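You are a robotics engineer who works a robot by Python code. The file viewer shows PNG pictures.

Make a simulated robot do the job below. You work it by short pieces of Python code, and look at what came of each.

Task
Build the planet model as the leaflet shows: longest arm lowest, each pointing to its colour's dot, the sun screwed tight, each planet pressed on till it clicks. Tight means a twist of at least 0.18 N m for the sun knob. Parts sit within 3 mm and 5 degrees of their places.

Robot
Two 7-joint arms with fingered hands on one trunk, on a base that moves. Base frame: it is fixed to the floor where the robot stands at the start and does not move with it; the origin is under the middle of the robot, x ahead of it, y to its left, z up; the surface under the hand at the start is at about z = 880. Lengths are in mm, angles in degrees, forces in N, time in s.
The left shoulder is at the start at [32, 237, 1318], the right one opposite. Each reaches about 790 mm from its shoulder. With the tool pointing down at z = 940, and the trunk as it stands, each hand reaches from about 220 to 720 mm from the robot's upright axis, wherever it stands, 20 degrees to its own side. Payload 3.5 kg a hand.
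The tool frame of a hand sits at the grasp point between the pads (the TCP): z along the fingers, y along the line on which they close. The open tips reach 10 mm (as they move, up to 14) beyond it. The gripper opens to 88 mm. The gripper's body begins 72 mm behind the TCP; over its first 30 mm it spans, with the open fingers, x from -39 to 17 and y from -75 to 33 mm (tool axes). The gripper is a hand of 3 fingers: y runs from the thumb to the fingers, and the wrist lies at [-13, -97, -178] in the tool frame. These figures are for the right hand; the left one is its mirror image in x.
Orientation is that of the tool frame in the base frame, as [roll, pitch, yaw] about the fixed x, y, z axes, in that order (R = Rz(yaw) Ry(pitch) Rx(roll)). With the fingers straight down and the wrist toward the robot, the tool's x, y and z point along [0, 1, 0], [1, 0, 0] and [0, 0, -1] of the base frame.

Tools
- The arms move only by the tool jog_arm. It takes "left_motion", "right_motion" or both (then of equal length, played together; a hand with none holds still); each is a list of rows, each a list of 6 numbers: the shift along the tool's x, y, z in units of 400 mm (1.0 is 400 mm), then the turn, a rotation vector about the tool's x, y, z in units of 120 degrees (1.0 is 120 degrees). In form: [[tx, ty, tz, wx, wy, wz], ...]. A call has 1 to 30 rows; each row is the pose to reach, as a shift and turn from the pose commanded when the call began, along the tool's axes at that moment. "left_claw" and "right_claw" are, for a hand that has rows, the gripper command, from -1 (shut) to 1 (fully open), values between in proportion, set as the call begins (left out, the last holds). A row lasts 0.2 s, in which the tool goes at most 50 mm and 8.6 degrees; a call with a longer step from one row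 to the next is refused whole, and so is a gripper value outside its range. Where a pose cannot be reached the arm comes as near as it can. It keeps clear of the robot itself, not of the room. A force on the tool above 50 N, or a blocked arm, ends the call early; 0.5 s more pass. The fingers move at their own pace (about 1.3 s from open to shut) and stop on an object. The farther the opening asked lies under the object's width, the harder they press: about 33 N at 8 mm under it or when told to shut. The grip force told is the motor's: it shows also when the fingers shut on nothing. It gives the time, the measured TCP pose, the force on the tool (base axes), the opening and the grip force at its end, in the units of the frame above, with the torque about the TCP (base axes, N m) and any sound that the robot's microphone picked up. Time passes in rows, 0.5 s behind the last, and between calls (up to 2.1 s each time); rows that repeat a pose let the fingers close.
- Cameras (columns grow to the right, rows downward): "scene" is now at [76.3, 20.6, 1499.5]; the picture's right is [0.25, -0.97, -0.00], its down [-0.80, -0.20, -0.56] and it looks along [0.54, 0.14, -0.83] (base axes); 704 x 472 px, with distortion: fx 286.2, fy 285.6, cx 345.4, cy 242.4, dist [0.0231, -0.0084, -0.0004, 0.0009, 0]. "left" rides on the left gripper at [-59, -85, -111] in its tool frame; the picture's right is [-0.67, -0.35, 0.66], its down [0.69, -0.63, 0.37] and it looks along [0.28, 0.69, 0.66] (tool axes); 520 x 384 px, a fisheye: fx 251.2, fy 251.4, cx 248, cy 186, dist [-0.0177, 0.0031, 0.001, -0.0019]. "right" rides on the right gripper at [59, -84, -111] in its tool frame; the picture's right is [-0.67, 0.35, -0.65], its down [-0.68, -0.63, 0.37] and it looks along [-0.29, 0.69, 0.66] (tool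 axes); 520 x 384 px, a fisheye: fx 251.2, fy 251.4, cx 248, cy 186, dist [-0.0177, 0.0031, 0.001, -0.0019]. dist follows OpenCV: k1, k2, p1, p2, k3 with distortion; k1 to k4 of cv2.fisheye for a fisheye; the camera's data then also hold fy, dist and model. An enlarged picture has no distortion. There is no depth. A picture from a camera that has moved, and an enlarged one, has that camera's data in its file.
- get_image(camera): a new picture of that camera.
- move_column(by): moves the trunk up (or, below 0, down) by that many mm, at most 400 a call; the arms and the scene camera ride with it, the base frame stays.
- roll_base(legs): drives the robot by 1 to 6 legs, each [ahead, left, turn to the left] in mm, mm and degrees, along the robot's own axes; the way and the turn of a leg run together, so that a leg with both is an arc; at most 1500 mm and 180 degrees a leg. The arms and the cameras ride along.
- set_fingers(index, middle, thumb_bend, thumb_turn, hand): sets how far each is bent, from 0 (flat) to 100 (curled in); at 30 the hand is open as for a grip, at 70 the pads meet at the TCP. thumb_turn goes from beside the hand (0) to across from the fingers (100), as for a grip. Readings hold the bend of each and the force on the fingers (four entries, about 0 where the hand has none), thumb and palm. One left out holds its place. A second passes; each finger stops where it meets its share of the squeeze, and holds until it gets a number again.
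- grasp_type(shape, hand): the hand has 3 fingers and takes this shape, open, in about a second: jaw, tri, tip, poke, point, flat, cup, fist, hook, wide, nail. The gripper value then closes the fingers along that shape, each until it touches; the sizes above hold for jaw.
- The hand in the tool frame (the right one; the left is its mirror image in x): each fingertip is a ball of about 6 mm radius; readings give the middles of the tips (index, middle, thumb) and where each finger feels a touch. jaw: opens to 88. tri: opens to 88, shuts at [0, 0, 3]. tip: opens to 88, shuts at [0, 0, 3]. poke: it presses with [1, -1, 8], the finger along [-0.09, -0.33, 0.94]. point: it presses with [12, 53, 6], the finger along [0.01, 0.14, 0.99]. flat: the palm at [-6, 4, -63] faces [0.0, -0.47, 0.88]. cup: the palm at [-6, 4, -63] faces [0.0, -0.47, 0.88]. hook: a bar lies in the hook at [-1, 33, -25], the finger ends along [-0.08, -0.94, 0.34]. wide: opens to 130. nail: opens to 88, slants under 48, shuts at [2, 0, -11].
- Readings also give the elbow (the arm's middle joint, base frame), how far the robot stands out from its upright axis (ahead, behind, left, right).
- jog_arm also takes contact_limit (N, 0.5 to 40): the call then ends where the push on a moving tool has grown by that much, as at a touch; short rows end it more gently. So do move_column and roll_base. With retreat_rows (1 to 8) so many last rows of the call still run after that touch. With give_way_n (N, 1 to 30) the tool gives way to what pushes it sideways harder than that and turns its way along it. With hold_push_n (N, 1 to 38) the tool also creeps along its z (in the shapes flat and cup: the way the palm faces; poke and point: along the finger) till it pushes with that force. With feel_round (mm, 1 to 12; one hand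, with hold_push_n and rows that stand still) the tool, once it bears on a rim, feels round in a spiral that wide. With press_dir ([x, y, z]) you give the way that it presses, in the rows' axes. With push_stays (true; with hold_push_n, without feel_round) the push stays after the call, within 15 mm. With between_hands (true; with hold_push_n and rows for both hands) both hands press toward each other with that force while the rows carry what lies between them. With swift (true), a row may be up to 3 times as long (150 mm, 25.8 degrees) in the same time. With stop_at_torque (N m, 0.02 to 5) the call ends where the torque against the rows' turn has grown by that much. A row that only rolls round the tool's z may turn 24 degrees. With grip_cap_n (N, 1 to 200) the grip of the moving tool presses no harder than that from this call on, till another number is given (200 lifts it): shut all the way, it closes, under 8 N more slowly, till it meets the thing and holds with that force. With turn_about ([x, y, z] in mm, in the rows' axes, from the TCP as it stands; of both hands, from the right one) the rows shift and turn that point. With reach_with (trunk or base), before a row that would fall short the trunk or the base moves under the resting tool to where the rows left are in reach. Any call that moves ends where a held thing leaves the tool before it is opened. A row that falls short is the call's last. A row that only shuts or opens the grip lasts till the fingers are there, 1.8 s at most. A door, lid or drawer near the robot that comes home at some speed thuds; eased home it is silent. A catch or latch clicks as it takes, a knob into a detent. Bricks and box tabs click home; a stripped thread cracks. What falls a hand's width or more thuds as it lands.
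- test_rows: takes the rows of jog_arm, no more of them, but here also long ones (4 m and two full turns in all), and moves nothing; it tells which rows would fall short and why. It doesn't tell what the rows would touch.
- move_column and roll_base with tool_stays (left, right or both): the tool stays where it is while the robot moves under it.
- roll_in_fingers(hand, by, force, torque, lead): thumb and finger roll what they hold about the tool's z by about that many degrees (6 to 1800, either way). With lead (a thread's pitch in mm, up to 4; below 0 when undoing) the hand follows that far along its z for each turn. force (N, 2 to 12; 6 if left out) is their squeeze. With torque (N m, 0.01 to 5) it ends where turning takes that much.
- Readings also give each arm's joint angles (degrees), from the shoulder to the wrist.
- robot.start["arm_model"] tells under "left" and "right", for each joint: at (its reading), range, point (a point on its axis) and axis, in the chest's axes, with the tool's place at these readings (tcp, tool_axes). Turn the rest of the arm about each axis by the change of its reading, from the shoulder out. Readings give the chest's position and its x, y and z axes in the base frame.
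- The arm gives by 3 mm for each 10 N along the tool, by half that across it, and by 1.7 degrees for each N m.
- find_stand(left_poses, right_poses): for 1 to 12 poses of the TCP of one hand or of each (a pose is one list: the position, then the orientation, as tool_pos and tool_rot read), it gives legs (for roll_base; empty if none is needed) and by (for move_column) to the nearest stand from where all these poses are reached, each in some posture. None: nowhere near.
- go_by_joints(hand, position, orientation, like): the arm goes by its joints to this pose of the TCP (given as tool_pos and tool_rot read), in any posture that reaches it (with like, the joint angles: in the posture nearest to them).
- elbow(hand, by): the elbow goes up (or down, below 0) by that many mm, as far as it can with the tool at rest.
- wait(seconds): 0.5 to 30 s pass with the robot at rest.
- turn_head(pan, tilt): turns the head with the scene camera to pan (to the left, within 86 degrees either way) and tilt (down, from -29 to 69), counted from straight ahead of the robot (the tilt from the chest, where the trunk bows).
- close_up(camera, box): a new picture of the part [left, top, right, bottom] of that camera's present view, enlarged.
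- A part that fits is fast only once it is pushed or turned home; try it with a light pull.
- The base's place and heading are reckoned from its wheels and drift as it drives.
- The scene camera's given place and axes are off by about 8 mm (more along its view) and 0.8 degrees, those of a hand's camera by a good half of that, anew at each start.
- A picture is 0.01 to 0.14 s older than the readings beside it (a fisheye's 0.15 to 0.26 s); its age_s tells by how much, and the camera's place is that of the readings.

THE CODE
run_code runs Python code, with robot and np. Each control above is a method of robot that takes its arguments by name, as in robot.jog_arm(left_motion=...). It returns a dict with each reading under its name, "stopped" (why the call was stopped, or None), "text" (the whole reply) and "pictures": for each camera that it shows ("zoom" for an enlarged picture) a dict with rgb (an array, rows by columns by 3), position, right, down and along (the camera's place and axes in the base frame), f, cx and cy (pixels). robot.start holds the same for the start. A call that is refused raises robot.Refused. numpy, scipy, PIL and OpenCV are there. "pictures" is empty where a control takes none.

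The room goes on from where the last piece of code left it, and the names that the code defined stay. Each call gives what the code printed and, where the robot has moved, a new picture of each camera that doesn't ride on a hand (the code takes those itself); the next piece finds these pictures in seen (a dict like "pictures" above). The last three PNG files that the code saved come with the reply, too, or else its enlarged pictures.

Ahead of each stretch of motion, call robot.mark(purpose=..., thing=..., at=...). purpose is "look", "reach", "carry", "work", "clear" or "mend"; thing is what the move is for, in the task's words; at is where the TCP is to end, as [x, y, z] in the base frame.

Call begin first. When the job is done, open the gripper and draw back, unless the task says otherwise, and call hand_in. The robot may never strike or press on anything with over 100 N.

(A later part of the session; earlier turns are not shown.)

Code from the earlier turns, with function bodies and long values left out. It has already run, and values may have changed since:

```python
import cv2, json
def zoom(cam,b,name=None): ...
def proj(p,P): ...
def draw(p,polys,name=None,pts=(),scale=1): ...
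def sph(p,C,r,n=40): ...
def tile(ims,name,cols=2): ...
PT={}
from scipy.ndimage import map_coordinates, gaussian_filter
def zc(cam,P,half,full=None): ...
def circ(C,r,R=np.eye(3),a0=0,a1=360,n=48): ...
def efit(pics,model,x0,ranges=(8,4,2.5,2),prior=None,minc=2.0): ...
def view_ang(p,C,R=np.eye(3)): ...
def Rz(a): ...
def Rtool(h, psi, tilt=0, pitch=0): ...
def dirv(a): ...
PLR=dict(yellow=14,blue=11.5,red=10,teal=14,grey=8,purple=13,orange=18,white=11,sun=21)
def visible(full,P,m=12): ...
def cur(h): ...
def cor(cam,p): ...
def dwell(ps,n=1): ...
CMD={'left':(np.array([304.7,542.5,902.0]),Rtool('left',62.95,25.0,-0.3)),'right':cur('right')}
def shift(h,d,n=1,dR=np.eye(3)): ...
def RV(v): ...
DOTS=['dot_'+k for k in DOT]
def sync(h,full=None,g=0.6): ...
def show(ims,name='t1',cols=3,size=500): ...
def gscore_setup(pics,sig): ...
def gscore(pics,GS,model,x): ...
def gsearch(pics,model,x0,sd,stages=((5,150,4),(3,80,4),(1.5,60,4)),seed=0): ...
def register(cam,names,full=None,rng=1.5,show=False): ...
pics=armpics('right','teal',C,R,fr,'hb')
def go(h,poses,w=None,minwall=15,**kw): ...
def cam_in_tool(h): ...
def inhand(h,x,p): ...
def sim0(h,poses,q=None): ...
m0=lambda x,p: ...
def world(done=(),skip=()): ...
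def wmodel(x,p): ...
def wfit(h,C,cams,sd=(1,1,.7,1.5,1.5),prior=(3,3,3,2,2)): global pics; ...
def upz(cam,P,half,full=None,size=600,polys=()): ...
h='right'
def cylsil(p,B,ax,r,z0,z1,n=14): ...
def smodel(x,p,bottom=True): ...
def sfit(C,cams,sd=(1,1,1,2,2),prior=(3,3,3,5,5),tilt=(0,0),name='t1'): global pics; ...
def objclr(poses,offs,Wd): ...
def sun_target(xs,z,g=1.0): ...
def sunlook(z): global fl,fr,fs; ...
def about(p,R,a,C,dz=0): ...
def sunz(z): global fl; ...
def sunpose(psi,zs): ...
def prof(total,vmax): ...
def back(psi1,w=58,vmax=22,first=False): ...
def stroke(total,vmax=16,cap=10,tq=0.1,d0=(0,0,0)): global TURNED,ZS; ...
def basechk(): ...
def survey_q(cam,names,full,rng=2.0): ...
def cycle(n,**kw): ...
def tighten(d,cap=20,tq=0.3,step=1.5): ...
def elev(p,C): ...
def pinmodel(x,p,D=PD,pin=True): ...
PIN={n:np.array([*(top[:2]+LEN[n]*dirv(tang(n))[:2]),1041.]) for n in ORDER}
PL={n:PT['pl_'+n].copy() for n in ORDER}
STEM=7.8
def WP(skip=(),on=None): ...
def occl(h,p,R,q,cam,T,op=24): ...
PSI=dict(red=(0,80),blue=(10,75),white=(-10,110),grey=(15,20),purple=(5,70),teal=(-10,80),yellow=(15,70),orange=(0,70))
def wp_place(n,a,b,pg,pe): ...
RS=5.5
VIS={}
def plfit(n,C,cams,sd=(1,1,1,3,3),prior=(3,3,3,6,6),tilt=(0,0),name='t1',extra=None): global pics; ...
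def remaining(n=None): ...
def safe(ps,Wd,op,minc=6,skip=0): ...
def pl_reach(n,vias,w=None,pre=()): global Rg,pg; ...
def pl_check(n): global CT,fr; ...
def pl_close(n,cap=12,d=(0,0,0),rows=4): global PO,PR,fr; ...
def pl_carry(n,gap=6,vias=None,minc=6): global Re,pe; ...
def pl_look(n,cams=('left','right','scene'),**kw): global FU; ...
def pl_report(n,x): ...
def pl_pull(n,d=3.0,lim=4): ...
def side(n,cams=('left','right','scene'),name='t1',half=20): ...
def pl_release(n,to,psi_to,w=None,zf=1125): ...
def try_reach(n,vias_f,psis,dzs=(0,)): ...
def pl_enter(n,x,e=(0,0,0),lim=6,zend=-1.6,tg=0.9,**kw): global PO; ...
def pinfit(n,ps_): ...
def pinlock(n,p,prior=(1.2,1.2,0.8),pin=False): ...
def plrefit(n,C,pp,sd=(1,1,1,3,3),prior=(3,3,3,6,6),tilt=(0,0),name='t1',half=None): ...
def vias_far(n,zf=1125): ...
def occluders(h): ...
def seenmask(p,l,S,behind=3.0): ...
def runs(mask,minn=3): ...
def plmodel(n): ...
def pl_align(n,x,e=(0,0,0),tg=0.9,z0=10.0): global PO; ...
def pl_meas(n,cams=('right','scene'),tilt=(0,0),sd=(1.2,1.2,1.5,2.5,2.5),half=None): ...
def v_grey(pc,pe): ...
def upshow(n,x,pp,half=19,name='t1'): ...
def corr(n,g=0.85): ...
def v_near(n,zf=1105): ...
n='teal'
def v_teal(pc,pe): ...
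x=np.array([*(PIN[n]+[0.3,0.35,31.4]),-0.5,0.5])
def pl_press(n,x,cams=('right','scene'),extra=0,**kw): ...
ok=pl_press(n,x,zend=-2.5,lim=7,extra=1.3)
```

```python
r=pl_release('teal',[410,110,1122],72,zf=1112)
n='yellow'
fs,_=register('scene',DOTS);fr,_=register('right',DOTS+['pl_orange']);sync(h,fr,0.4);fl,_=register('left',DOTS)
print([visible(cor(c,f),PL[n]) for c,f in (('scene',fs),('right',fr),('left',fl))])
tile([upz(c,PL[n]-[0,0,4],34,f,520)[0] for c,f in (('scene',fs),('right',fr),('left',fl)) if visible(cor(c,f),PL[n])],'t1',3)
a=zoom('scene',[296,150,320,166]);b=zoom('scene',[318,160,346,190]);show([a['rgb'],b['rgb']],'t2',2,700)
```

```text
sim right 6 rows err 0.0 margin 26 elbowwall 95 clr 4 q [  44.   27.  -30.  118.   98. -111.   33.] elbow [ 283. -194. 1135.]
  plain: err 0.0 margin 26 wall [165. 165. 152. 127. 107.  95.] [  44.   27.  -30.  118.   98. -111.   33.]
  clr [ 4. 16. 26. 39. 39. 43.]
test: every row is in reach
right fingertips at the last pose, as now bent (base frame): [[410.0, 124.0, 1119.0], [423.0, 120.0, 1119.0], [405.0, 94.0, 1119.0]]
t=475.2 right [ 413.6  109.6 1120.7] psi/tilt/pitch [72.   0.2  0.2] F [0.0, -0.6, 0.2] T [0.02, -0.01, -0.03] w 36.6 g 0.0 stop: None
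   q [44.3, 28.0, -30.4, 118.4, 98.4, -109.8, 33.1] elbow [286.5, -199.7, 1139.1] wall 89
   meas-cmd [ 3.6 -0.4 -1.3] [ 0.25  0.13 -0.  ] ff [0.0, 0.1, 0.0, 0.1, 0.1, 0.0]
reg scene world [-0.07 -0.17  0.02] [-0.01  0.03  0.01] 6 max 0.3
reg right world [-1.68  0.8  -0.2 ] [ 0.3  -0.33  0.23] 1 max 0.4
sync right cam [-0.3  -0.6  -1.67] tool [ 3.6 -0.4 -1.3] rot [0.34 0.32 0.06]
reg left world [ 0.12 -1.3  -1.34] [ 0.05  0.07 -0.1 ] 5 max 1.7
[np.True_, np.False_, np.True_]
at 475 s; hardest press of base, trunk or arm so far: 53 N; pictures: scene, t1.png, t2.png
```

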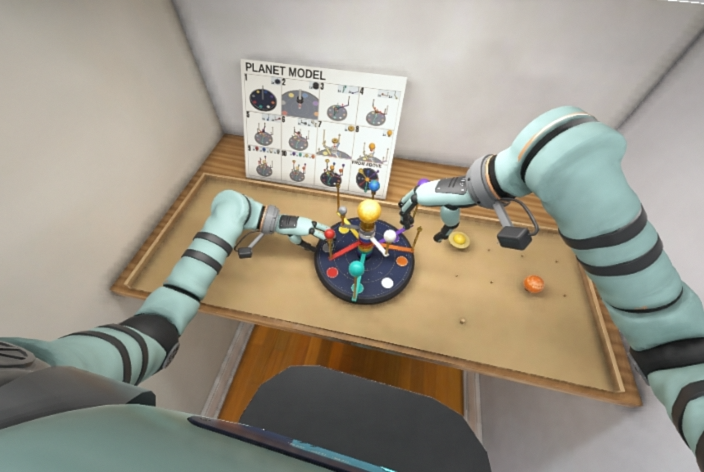

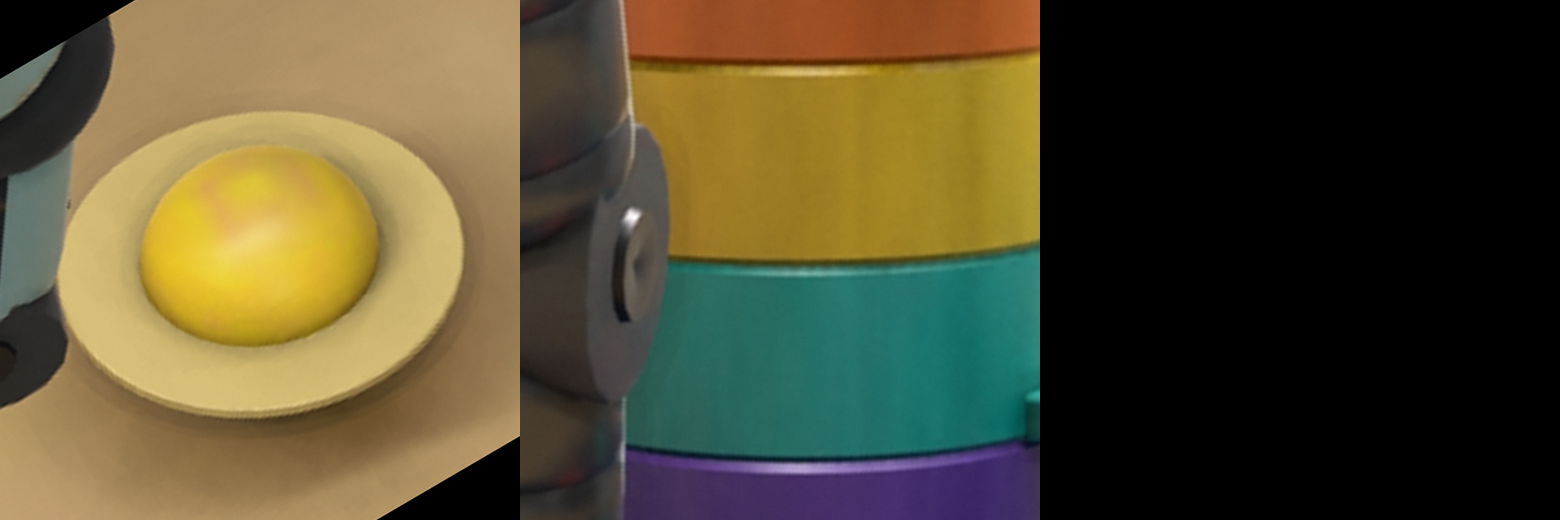

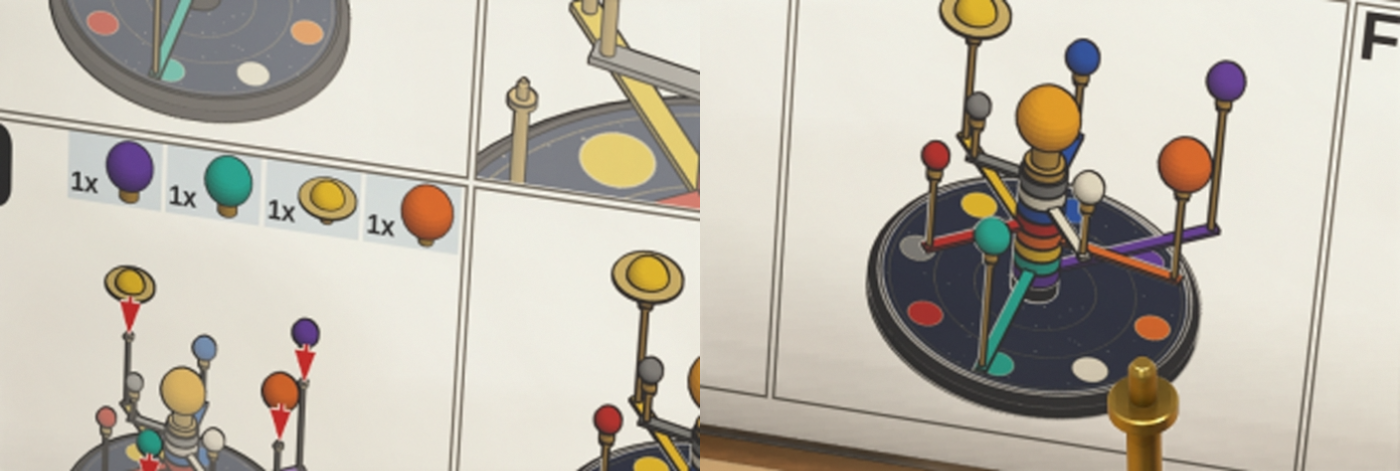

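```python
p=zc('scene',PL[n],36,fs)
def satm(x,p):
    C=np.array([x[0],x[1],889.9+STEM+x[2]]);R=RV([x[4],x[5],0]);ax=R[:,2];va=view_ang(p,C);s=sph(p,C,x[2],72)
    if 'sk' not in VIS: VIS['sk']=[k for k in runs(s[:,2]>C[2]+2)]
    return [s[k] for k in VIS['sk']]+[circ(C+ax*0.75,x[2],R,va-70,va+70,30),circ(C+ax*0.75,x[3],R,va+95,va+265,50),circ(C-ax*0.75,x[3],R,va-60,va+85,50)]
VIS.clear();x0=[*PL[n][:2],14.5,24.8,0,0]
x,s=gsearch([p],satm,x0,[1.2,1.2,0.7,0.7,1,1]);x,e=efit([p],satm,x,ranges=(4,3,2),prior=[5,5,2,2,3,3]);print(x,e);show([draw(p,satm(x,p))],'t1',1,900)
```

```text
[573.42 -11.02  14.78  24.94   0.03  -0.18] 0.201698040103521
at 475 s; hardest press of base, trunk or arm so far: 53 N; pictures: t1.png
```

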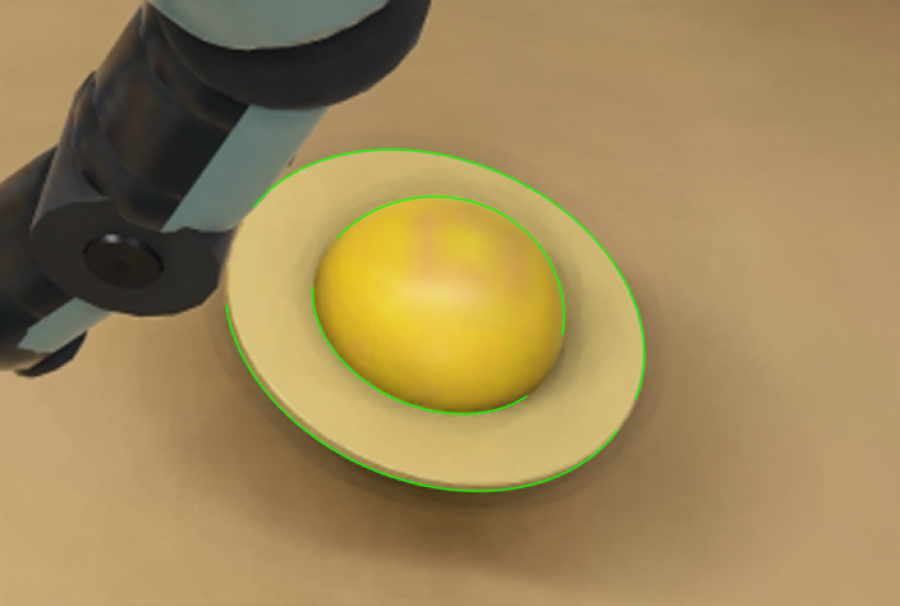

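```python
PLR['yellow']=14.8;RINGR=24.95;PL[n]=np.array([573.42,-11.02,912.5]);PT['pl_yellow']=PL[n].copy()
POF=np.array([-2.0,-0.8,1.8])
def plfit(n,C,cams,sd=(1,1,1,3,3),prior=(3,3,3,6,6),tilt=(0,0),name='t1',extra=None):
    global pics
    VIS.clear();m=plmodel(n);r=PLR[n]+(3 if n=='yellow' else 0);pics=[zc(c,C-[0,0,7],r+16,f) for c,f in cams]
    for p in pics: m([*C,*tilt],p)
    x,s=max([gsearch(pics,m,[*C,*tilt],sd,seed=k) for k in range(2)],key=lambda a:a[1]);x2,e=efit(pics,m,x,ranges=(4,3,2),prior=prior);print(n,x,x2,'e %.2f'%e)
    ims=[]
    for p in pics:
        im=draw(p,m(x2,p)+(extra(p) if extra else []));uv=proj(p,C-[0,0,7])[0];s_=np.linalg.norm(proj(p,C-[0,0,7]+np.array(p['right']))[0]-uv)*(r+16)
        ims.append(cv2.warpAffine(im,np.array([[260/s_,0,260-uv[0]*260/s_],[0,260/s_,260-uv[1]*260/s_]]),(520,520),flags=cv2.INTER_CUBIC))
    tile(ims,name,len(ims));return x2
PSI['yellow']=(25,70)
x=pl_reach(n,[(np.array([520,5,1090.]),Rtool(h,42))],w=62)
```

```text
reg scene world [-0.08 -0.17  0.02] [-0.01  0.03  0.01] 6 max 0.4
scene sees [ 0.24 -0.11  0.22] 0.03 0.56
sim right 15 rows err 0.2 margin 27 elbowwall 63 clr 37 q [ 31.  21. -25.  80.  49. -71.  23.] elbow [ 231. -182. 1078.]
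  plain: err 0.2 margin 27 wall [ 85.  78.  72.  66.  63.  69.  80.  90.  99. 102. 105. 106. 108. 109. 109.] [ 31.  21. -25.  80.  49. -71.  23.]
  clr [37. 46. 44. 52. 63. 59. 58. 71. 80. 74. 70. 68. 68. 68. 68.]
test: every row is in reach
right fingertips at the last pose, as now bent (base frame): [[592.0, 6.0, 913.0], [598.0, -7.0, 913.0], [548.0, -20.0, 913.0]]
t=478.7 right [573.   -9.4 914.8] psi/tilt/pitch [25.4 -0.3 -0. ] F [0.5, -0.4, 0.1] T [-0.01, 0.0, -0.01] w 63.2 g 0.0 stop: None
   q [30.7, 21.6, -25.0, 80.3, 49.6, -71.8, 23.1] elbow [229.5, -186.2, 1079.0] wall 105
   meas-cmd [-0.3  -0.53  0.5 ] [-0.27 -0.13  0.4 ] ff [0.0, 0.0, 0.0, 0.0, 0.1, 0.0]
reg right world [-1.33 -1.01 -0.55] [-0.07 -0.08  0.03] 3 max 0.6
sync right cam [-1.28 -0.65  0.75] tool [-0.3  -0.53  0.5 ] rot [-0.26 -0.07  0.36]
yellow [574.3  -10.95 912.08  -0.1    1.01] [574.52 -11.05 911.9   -0.03   0.77] e 0.26
planet in tool: by camera [-2.46  1.75  3.06] by record [-1.88 -0.2   2.19] off [ 1.1  -0.03 -0.6 ] tips [[4.8, 36.4, 2.9], [-9.0, 36.8, 2.9], [0.0, -38.3, 3.0]]
at 479 s; hardest press of base, trunk or arm so far: 53 N; pictures: scene, t1.png
```

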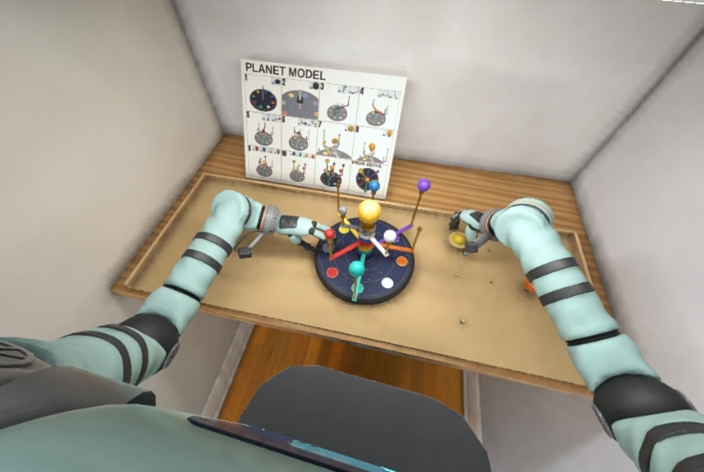

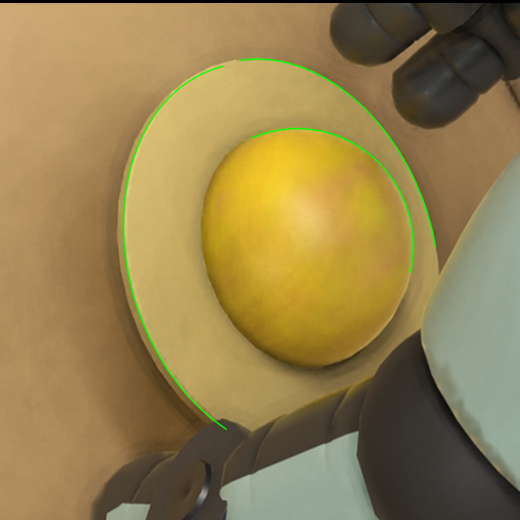

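```python
CT=np.array([-2.1,0.85,2.4])
x=pl_close(n,11,corr(n,0.8),rows=6)
fs,_=register('scene',DOTS);tile([upz(c,PL[n]-[0,0,4],38,f,600)[0] for c,f in (('right',fr),('scene',fs))],'t2',2)
```

```text
t=480.5 right [575.3  -9.9 915.7] psi/tilt/pitch [25.3 -0.3 -0.3] F [-1.7, 0.6, 1.1] T [-0.04, 0.12, 0.01] w 35.9 g 11.2 stop: None
   q [31.1, 21.4, -25.1, 79.8, 49.8, -72.0, 23.1] elbow [234.2, -182.1, 1079.6] wall 109
   meas-cmd [ 1.53 -1.1   1.45] [-0.24  0.18  0.08] ff [5.0, 2.7, 0.0, 0.0, 11.2, 0.0]
[[4.8, 20.7, 3.8], [-9.5, 21.1, 2.6], [0.0, -27.3, 2.6]] [[3.7, 19.0, -0.2], [-8.4, 17.4, -0.1], [-3.4, -28.1, 9.4]]
reg right world [-1.12  0.01 -0.59] [-0.02 -0.14 -0.12] 1 max 0.2
sync right cam [-0.21 -0.77  0.96] tool [ 1.53 -1.1   1.45] rot [-0.27  0.22  0.17]
yellow [570.85 -12.74 913.59   4.72  -7.95] [571.25 -12.74 913.21   5.25  -8.49] e 0.25
moved [-2.17 -1.72  0.71] in tool [-1.94 -4.02  1.65] [-1.97 -3.42  1.98]
reg scene world [-0.13 -0.15  0.05] [-0.01  0.02  0.01] 6 max 0.6
at 480 s; hardest press of base, trunk or arm so far: 53 N; pictures: scene, t1.png, t2.png
```

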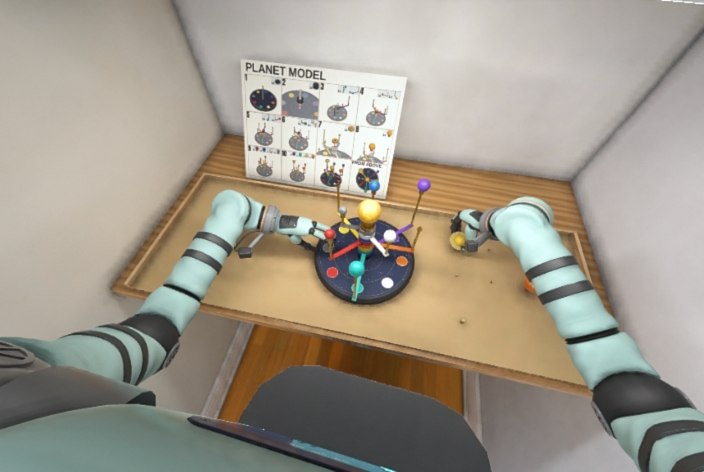

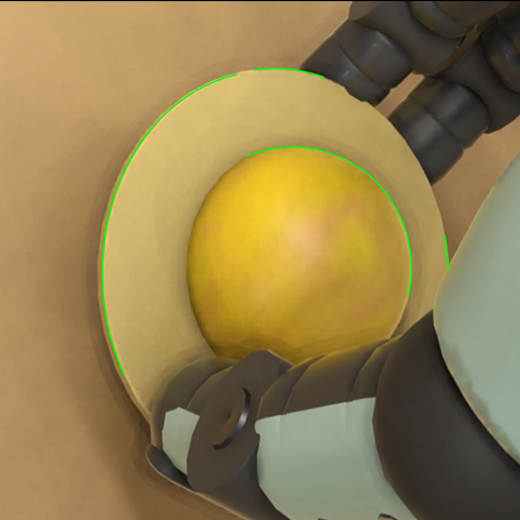

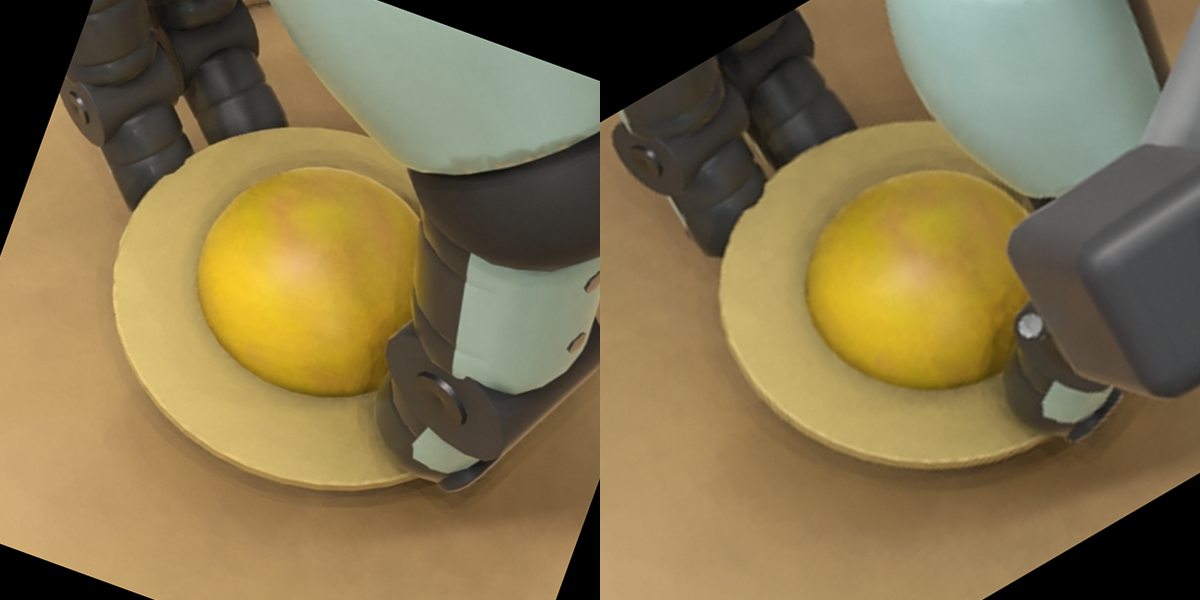

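```python
robot.mark(purpose='mend',thing='yellow planet',at=[float(v) for v in (CMD[h][0]-[0,0,3]).round()])
r=go(h,dwell(shift(h,[0,0,0]),1),w=60)
def satfit(C,cams,tilt=(0,0),sd=(1,1,.5,2,2),prior=(3,3,3,5,5)):
    global pics
    S=occluders('right');pics=[zc(c,C-[0,0,5],36,f) for c,f in cams];V={};r_=PLR['yellow']
    def m(x,p):
        C=np.array(x[:3]);R=RV([x[3],x[4],0]);ax=R[:,2];va=view_ang(p,C)
        cand=[sph(p,C,r_,72),circ(C+ax*0.75,r_,R,va-75,va+75,36),circ(C+ax*0.75,RINGR-0.1,R,va+92,va+268,60),circ(C+ax*0.65,RINGR-0.05,R,va-80,va+80,60),circ(C-ax*0.75,RINGR-0.1,R,va-70,va+70,50),circ(C-ax*(r_+STEM-0.25),RS-0.1,R,va-88,va+88,30)]
        if id(p) not in V:
            V[id(p)]=[]
            for i,l in enumerate(cand):
                ok=seenmask(p,l,S)
                if i==0: ok&=(l-C)@ax>2
                if i==2: ok&=seenmask(p,l,np.array([[*C,r_+0.5]]),0)
                if i==5:
                    d=l-p['position'];t=((C-p['position'])@ax)/(d@ax);ok&=np.linalg.norm(p['position']+t[:,None]*d-C,axis=1)>RINGR+1.5
                V[id(p)]+=[(i,k) for k in runs(ok)]
        return [cand[i][k] for i,k in V[id(p)]]
    for p in pics: m([*C,*tilt],p)
    def fit(C,tilt,sd=sd):
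        x,s=max([gsearch(pics,m,[*C,*tilt],sd,seed=k) for k in range(2)],key=lambda a:a[1]);x2,e=efit(pics,m,x,ranges=(3,2),prior=prior);print('ring',x,x2,'e %.2f'%e);return x2
    return fit,m
fr,_=register(h,DOTS+['pl_orange']);fs,_=register('scene',DOTS);sync(h,fr,0.4)
fit,m=satfit(PL[n],[('right',fr),('scene',fs)]);x=fit(PL[n],(0,0));show([draw(p,m(x,p)) for p in pics],'t1',2,700)
CT=inhand(h,[*x[:5],0],cor(h,fr))[0];print(x[:3]-PL[n],CT,CMD[h][1].T@(x[:3]-CMD[h][0]),r[h+'_fingertips'])
```

```text
t=482.2 right [575.5  -9.8 915.6] psi/tilt/pitch [25.5 -0.3 -0. ] F [-0.2, -0.4, 0.4] T [0.01, -0.01, 0.01] w 59.2 g 0.1 stop: None
   q [31.0, 21.5, -25.1, 79.9, 49.6, -71.6, 23.0] elbow [232.3, -184.0, 1079.2] wall 107
   meas-cmd [ 1.44 -0.54  0.76] [ 0.02 -0.2   0.2 ] ff [0.0, 0.1, 0.0, 0.1, 0.0, 0.0]
reg right world [-1.04 -0.16 -0.77] [-0.05 -0.13 -0.14] 1 max 0.2
reg scene world [-0.07 -0.11  0.01] [-0.01  0.02  0.01] 6 max 0.3
sync right cam [-0.66 -0.26  0.62] tool [ 1.44 -0.54  0.76] rot [-0.04 -0.21  0.17]
ring [573.   -12.8  911.56   3.66 -10.52] [573.41 -12.88 911.1    3.82 -10.88] e 0.48
[-0.01 -1.86 -1.4 ] [-2.85 -1.36  4.42] [-2.78 -2.17  4.03] [[4.7, 36.0, 3.5], [-9.4, 36.2, 3.4], [0.1, -37.1, 1.5]]
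at 482 s; hardest press of base, trunk or arm so far: 53 N; pictures: scene, t1.png
```

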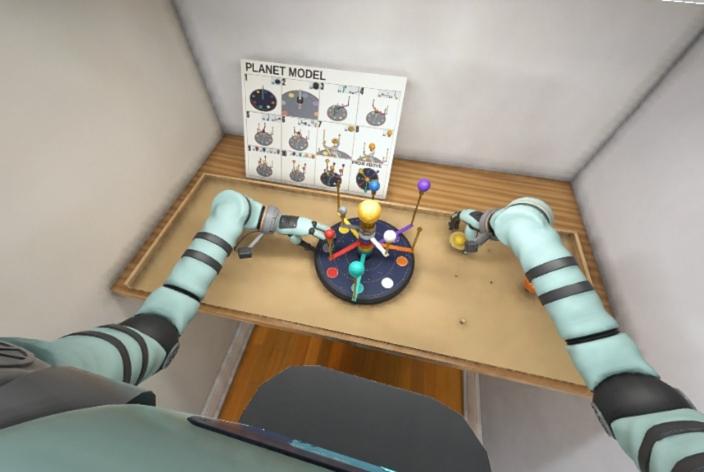

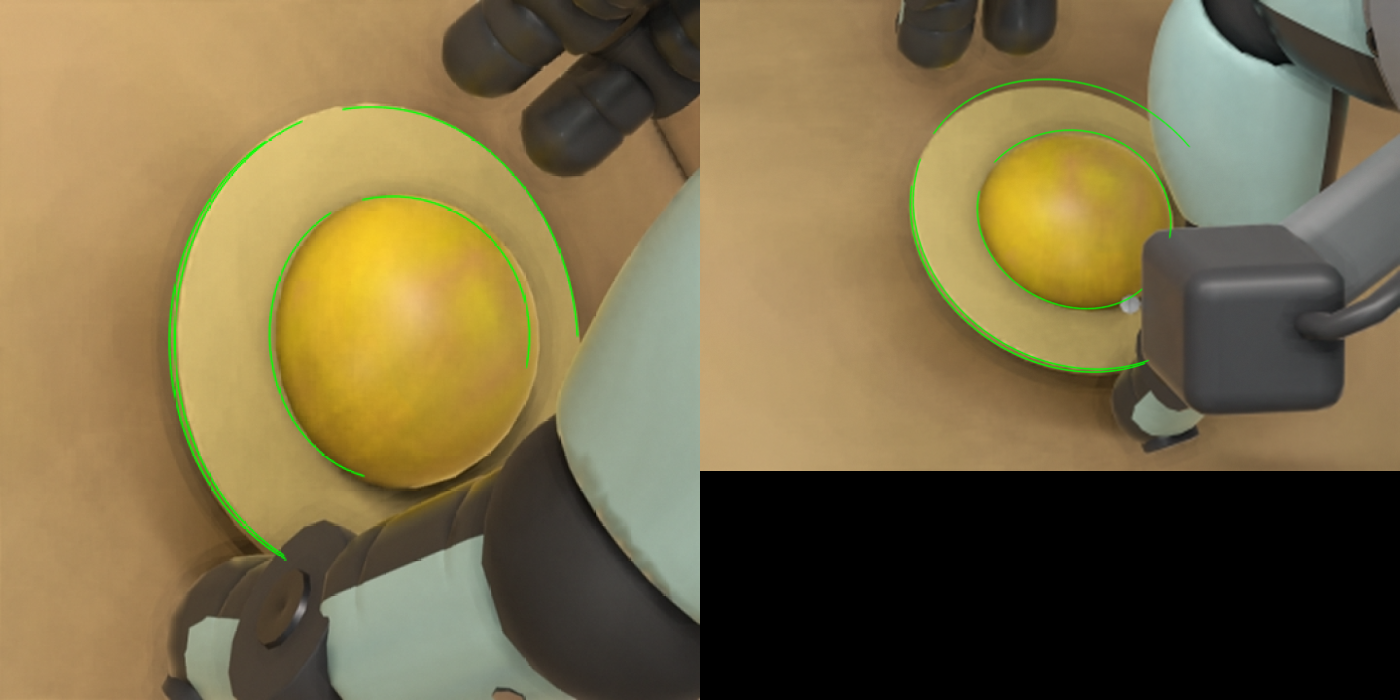

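```python
C1=np.array([571.8,-12.6,913.0])
fit,m=satfit(C1,[('right',fr),('scene',fs)],tilt=(4,-5),sd=(1,1,.5,2.5,2.5));x=fit(C1,(4,-5));show([draw(p,m(x,p)) for p in pics],'t1',2,750)
CT=inhand(h,[*x[:5],0],cor(h,fr))[0];print(x[:3]-PL[n],CT,CMD[h][1].T@(x[:3]-CMD[h][0]))
```

```text
ring [572.97 -12.77 911.45   3.85  -9.8 ] [573.36 -12.79 911.08   4.29 -10.57] e 0.44
[-0.06 -1.77 -1.42] [-2.75 -1.36  4.44] [-2.68 -2.17  4.06]
at 482 s; hardest press of base, trunk or arm so far: 53 N; pictures: t1.png
```

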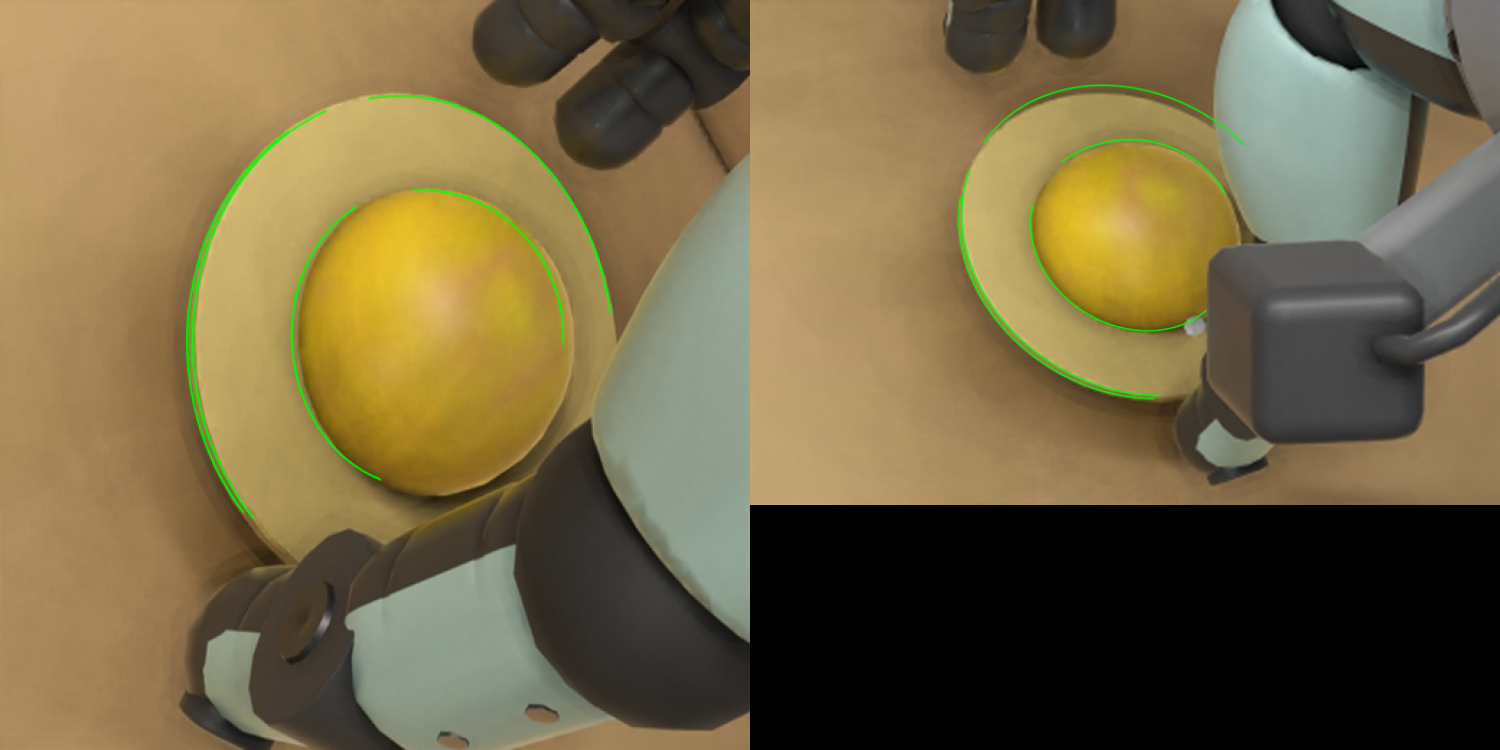

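```python
best=[]
for C1,t1 in (([573.4,-11.0,912.5],(0,0)),([573,-12,912.5],(2,-1)),([572.5,-12.5,912.7],(3,-3)),([573.3,-12.6,912.4],(3,0))):
    fit,m=satfit(np.array(C1),[('right',fr),('scene',fs)],tilt=t1)
    x,e=efit(pics,m,[*C1,*t1],ranges=(6,4,3,2),prior=(3,3,1,5,5));s=gscore(pics,gscore_setup(pics,1.5),m,x);print(x,e,s);best.append((s,x,m,pics))
s,x,m,pics=max(best,key=lambda a:a[0]);show([draw(p,m(x,p)) for p in pics],'t1',2,750)
CT=inhand(h,[*x[:5],0],cor(h,fr))[0];print(x[:3]-PL[n],CT,CMD[h][1].T@(x[:3]-CMD[h][0]))
```

```text
[573.07 -12.02 912.4   -0.65  -2.21] 0.2911418888618682 0.7439370181162512
[572.07 -12.71 912.66   1.75  -4.85] 0.47117209257365866 1.1998151881619163
[572.2  -12.76 912.09   2.99  -5.86] 0.5020540153566954 1.3726601677975947
[571.96 -12.71 913.23   0.66  -3.87] 0.3972352015699029 1.0569894209552815
[-1.22 -1.74 -0.41] [-2.23 -2.39  3.43] [-2.17 -3.21  3.04]
at 482 s; hardest press of base, trunk or arm so far: 53 N; pictures: t1.png
```

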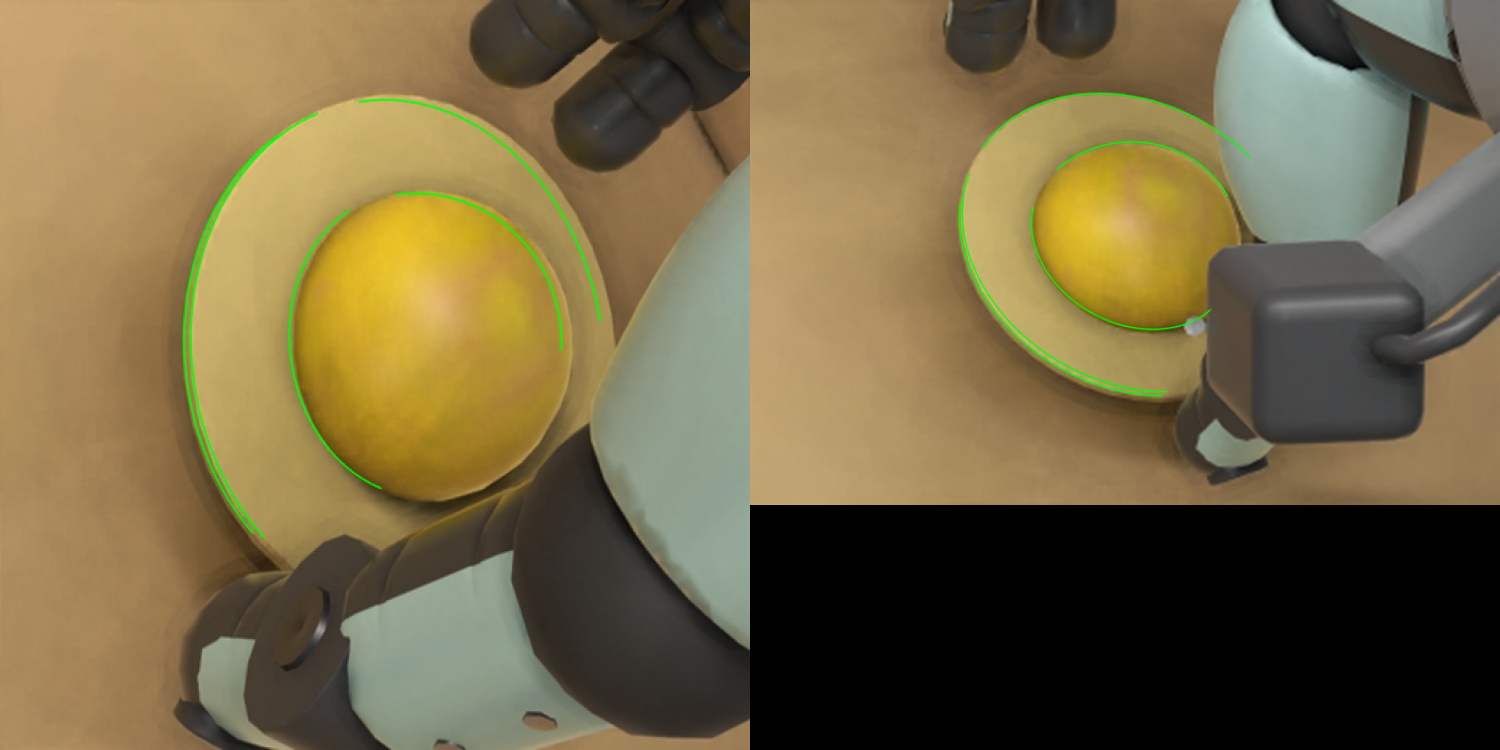

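```python
import inspect
FU={c:register(c,DOTS)[0] for c in ('right','scene')}
C0=np.array([572.5,-12.5,912.4])
pa=zc('right',C0,48,FU['right']);pb=zc('scene',C0,60,FU['scene'])
show([pa['rgb'],pb['rgb']],'t1',2,700)
show([FU['right']['rgb'],FU['scene']['rgb']],'t2',2,700)
print(cur('right'),CMD['right'])
```

```text
reg right world [-1.04 -0.16 -0.77] [-0.05 -0.13 -0.14] 1 max 0.2
reg scene world [-0.08 -0.11  0.02] [-0.01  0.02  0.01] 6 max 0.3
(array([575.5,  -9.8, 915.6]), array([[-0.43,  0.9 ,  0.  ],
       [ 0.9 ,  0.43, -0.  ],
       [-0.01, -0.  , -1.  ]])) (array([574.17,  -9.41, 915.11]), array([[-0.43,  0.9 ,  0.  ],
       [ 0.9 ,  0.43, -0.01],
       [-0.  , -0.  , -1.  ]]))
at 482 s; hardest press of base, trunk or arm so far: 53 N; pictures: t1.png, t2.png
```

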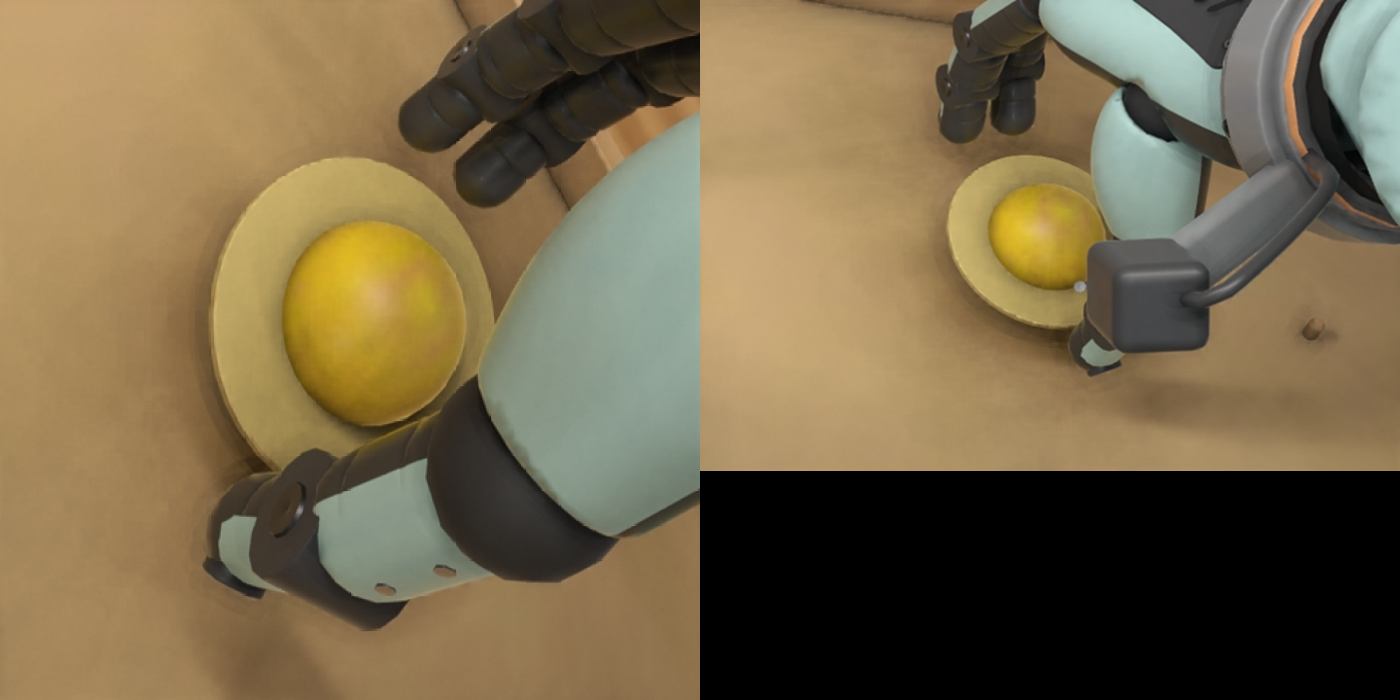

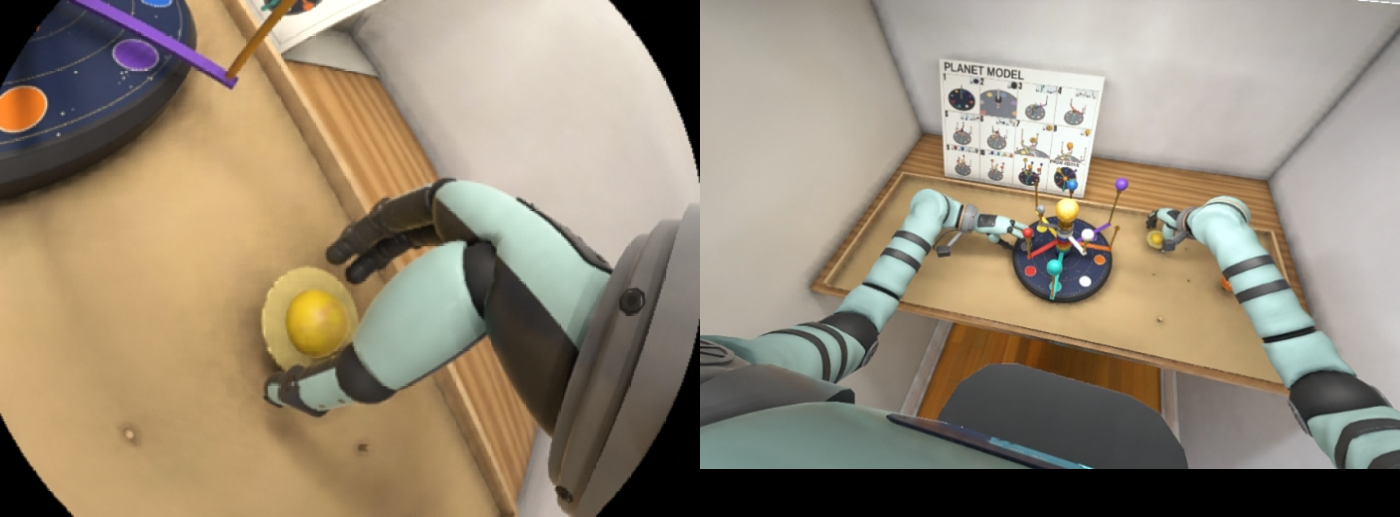

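```python
sync('right',FU['right'],0.3)
fit,m=satfit(C0,[(c,FU[c]) for c in ('right','scene')])
for t in [(0,0),(3,-3),(-2,2)]:
    x=fit(C0,t)
def ovl(x,m,name='t1',half=34):
    ims=[]
    for p in pics:
        im=draw(p,m(x,p));uv=proj(p,x[:3])[0];s_=np.linalg.norm(proj(p,x[:3]+np.array(p['right']))[0]-uv)*half
        ims.append(cv2.warpAffine(im,np.array([[350/s_,0,350-uv[0]*350/s_],[0,350/s_,350-uv[1]*350/s_]]),(700,700),flags=cv2.INTER_CUBIC))
    tile(ims,name,len(ims))
ovl(x,m)
pc,Rc=CMD[h];print('tool',Rc.T@(x[:3]-pc),inhand(h,[*x[:5],0],cor(h,FU[h]))[0], 'axis in tool',Rc.T@RV([x[3],x[4],0])[:,2])
```

```text
sync right cam [-0.76 -0.11  0.34] tool [ 1.33 -0.39  0.49] rot [-0.02 -0.12  0.1 ]
ring [572.36 -12.76 912.19   3.53  -9.74] [572.96 -12.79 911.51   3.89 -10.52] e 0.44
ring [572.23 -12.76 912.3    3.28  -9.52] [572.99 -12.79 911.49   3.84 -10.5 ] e 0.47
ring [572.82 -12.76 911.78   3.78 -10.12] [573.38 -12.81 911.1    4.05 -10.63] e 0.48
tool [-2.62 -2.19  4.15] [-2.77 -1.37  4.41] axis in tool [ 0.01 -0.2  -0.98]
at 482 s; hardest press of base, trunk or arm so far: 53 N; pictures: t1.png
```

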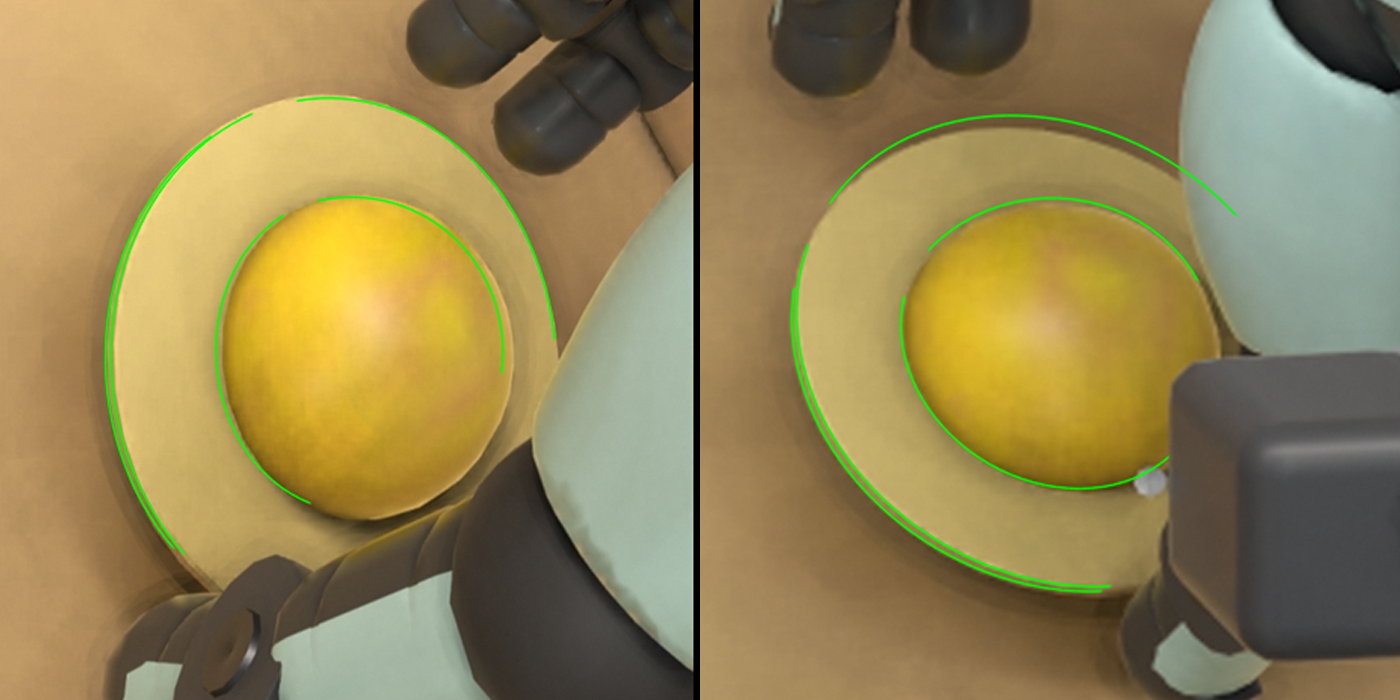

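```python
def radial_edges(p,C,R,rad,angs,rng=4.0,zoff=0):
    """search along the outward direction (in ring plane) for the strongest colour edge"""
    im=gaussian_filter(p['rgb'].astype(float),(1,1,0));out=[]
    for a in angs:
        d=R@dirv(a);s=np.arange(-rng,rng,0.05);P=C+R[:,2]*zoff+(rad+s)[:,None]*d;uv=proj(p,P)
        V=np.stack([map_coordinates(im[...,c],[uv[:,1],uv[:,0]],order=1,mode='nearest') for c in range(3)],-1)
        q=(V[:,1]-V[:,0]*0.83)  # green-ish against the tray's brown
        g=-(q[8:]-q[:-8]);k=g.argmax();out.append([*uv[k+4],g[k],s[k+4]])
    return np.array(out)
ims=[];EDG={}
for p in pics:
    e=radial_edges(p,np.array([572.8,-12,912.]),np.eye(3),24.9,np.arange(0,360,4))
    EDG[p['cam']]=e;im=p['rgb'].copy()
    for i,v in enumerate(e):
        if v[2]>6: cv2.circle(im,(int(round(v[0])),int(round(v[1]))),1,(0,0,255),-1)
        if i%5==0: cv2.putText(im,str(i*4),(int(v[0]),int(v[1])),0,0.3,(255,0,0))
    ims.append(im);print(p['cam'],p['rgb'].shape,p['position'])
show(ims,'t1',2,800)
```

```text
right (520, 520, 3) [ 476.64    6.17 1025.91]
scene (474, 704, 3) [ 115.1   162.76 1489.52]
at 482 s; hardest press of base, trunk or arm so far: 53 N; pictures: t1.png
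```

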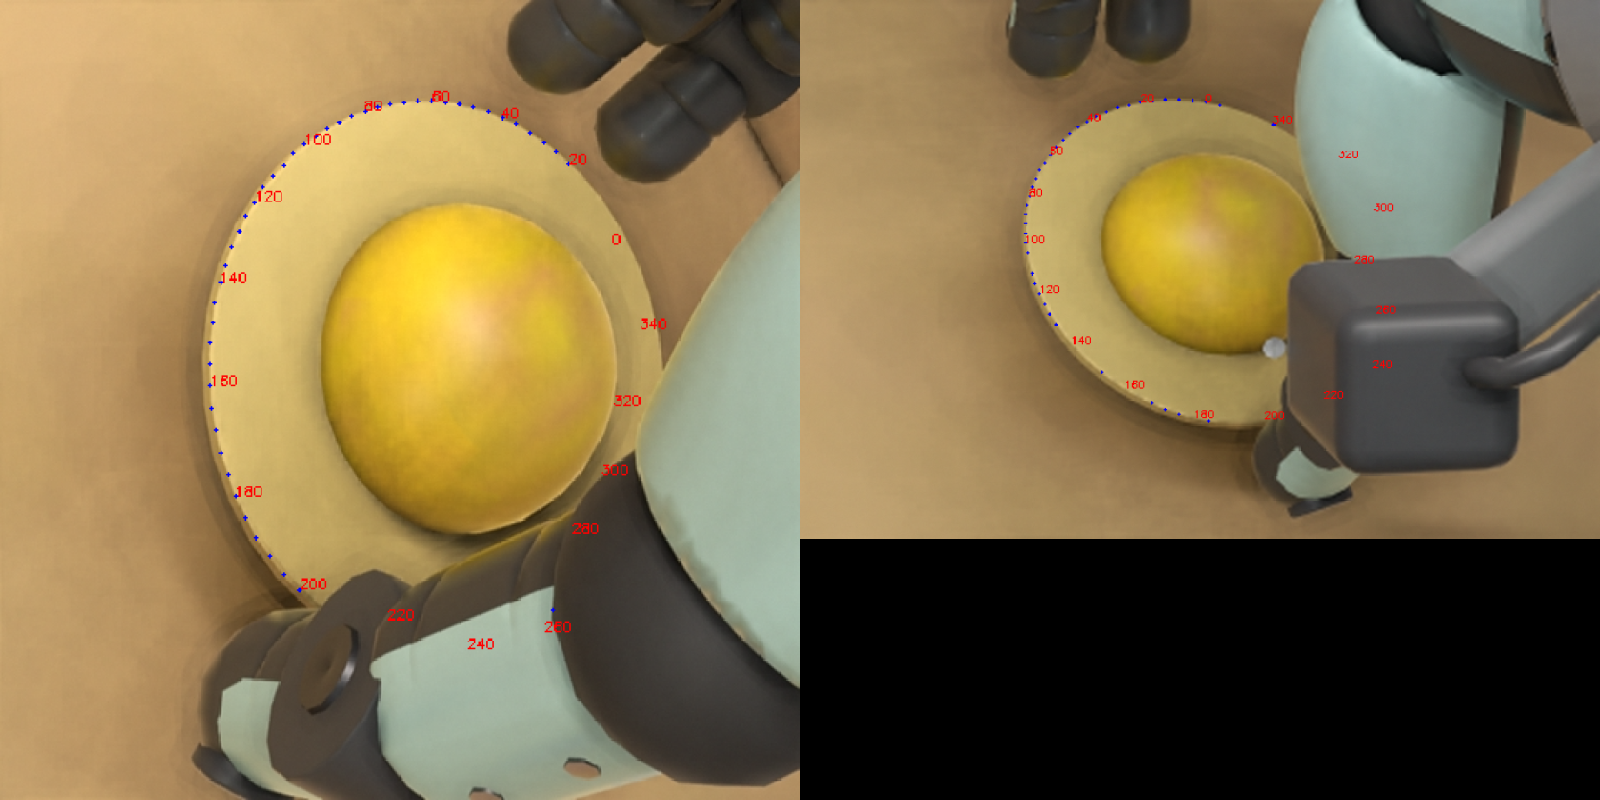

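```python
RNG={'right':(-22,203),'scene':(-32,192)}
def mring(x,p):
    C=np.array(x[:3]);R=RV([x[3],x[4],0]);ax=R[:,2];a,b=RNG[p['cam']];va=view_ang(p,C)
    L=[circ(C+ax*0.7,RINGR-0.05,R,a,b,90)]
    S=sph(p,C,PLR['yellow'],72)
    return L+[circ(C+ax*0.75,PLR['yellow'],R,va-60,min(va+30,200),24)]+[S[k] for k in SPH[p['cam']]]
SPH={}
for p in pics:
    S=sph(p,np.array([572.8,-12,912.]),14.8,72);d=S-np.array([572.8,-12,912.]);az=(np.degrees(np.arctan2(d[:,1],d[:,0]))+90)%360-90
    ok=(d[:,2]>2)&(az>(-70 if p['cam']=='right' else -70))
    SPH[p['cam']]=runs(ok)
for P_ in ([pics[0]],[pics[1]],pics):
    for t in [(0,0),(2,-4)]:
        x,s=max([gsearch(P_,mring,[573,-11.5,912.4,*t],(1,1,.8,2,2),seed=k) for k in range(2)],key=lambda a:a[1]);x2,e=efit(P_,mring,x,ranges=(3,2),prior=(3,3,3,6,6));print([p['cam'] for p in P_],x,x2,'e %.2f'%e)
ovl(x2,mring)
```

```text
['right'] [570.16 -12.74 915.34   2.99  -6.64] [569.99 -12.74 915.51   3.13  -6.66] e 0.24
['right'] [570.27 -12.76 915.24   2.79  -6.87] [569.99 -12.74 915.5    3.18  -6.66] e 0.24
['scene'] [570.1  -12.11 914.26   2.64  -7.25] [566.67 -10.92 918.45   3.07  -6.57] e 0.23
['scene'] [570.83 -12.38 913.36   2.55  -7.37] [566.69 -10.93 918.42   3.06  -6.58] e 0.20
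['right', 'scene'] [571.04 -12.52 913.53   2.35  -8.64] [571.56 -12.59 912.99   3.18  -9.72] e 0.32
['right', 'scene'] [570.9  -12.48 913.55   2.76  -8.36] [571.52 -12.59 913.02   3.25  -9.72] e 0.32
at 482 s; hardest press of base, trunk or arm so far: 53 N; pictures: t1.png
```

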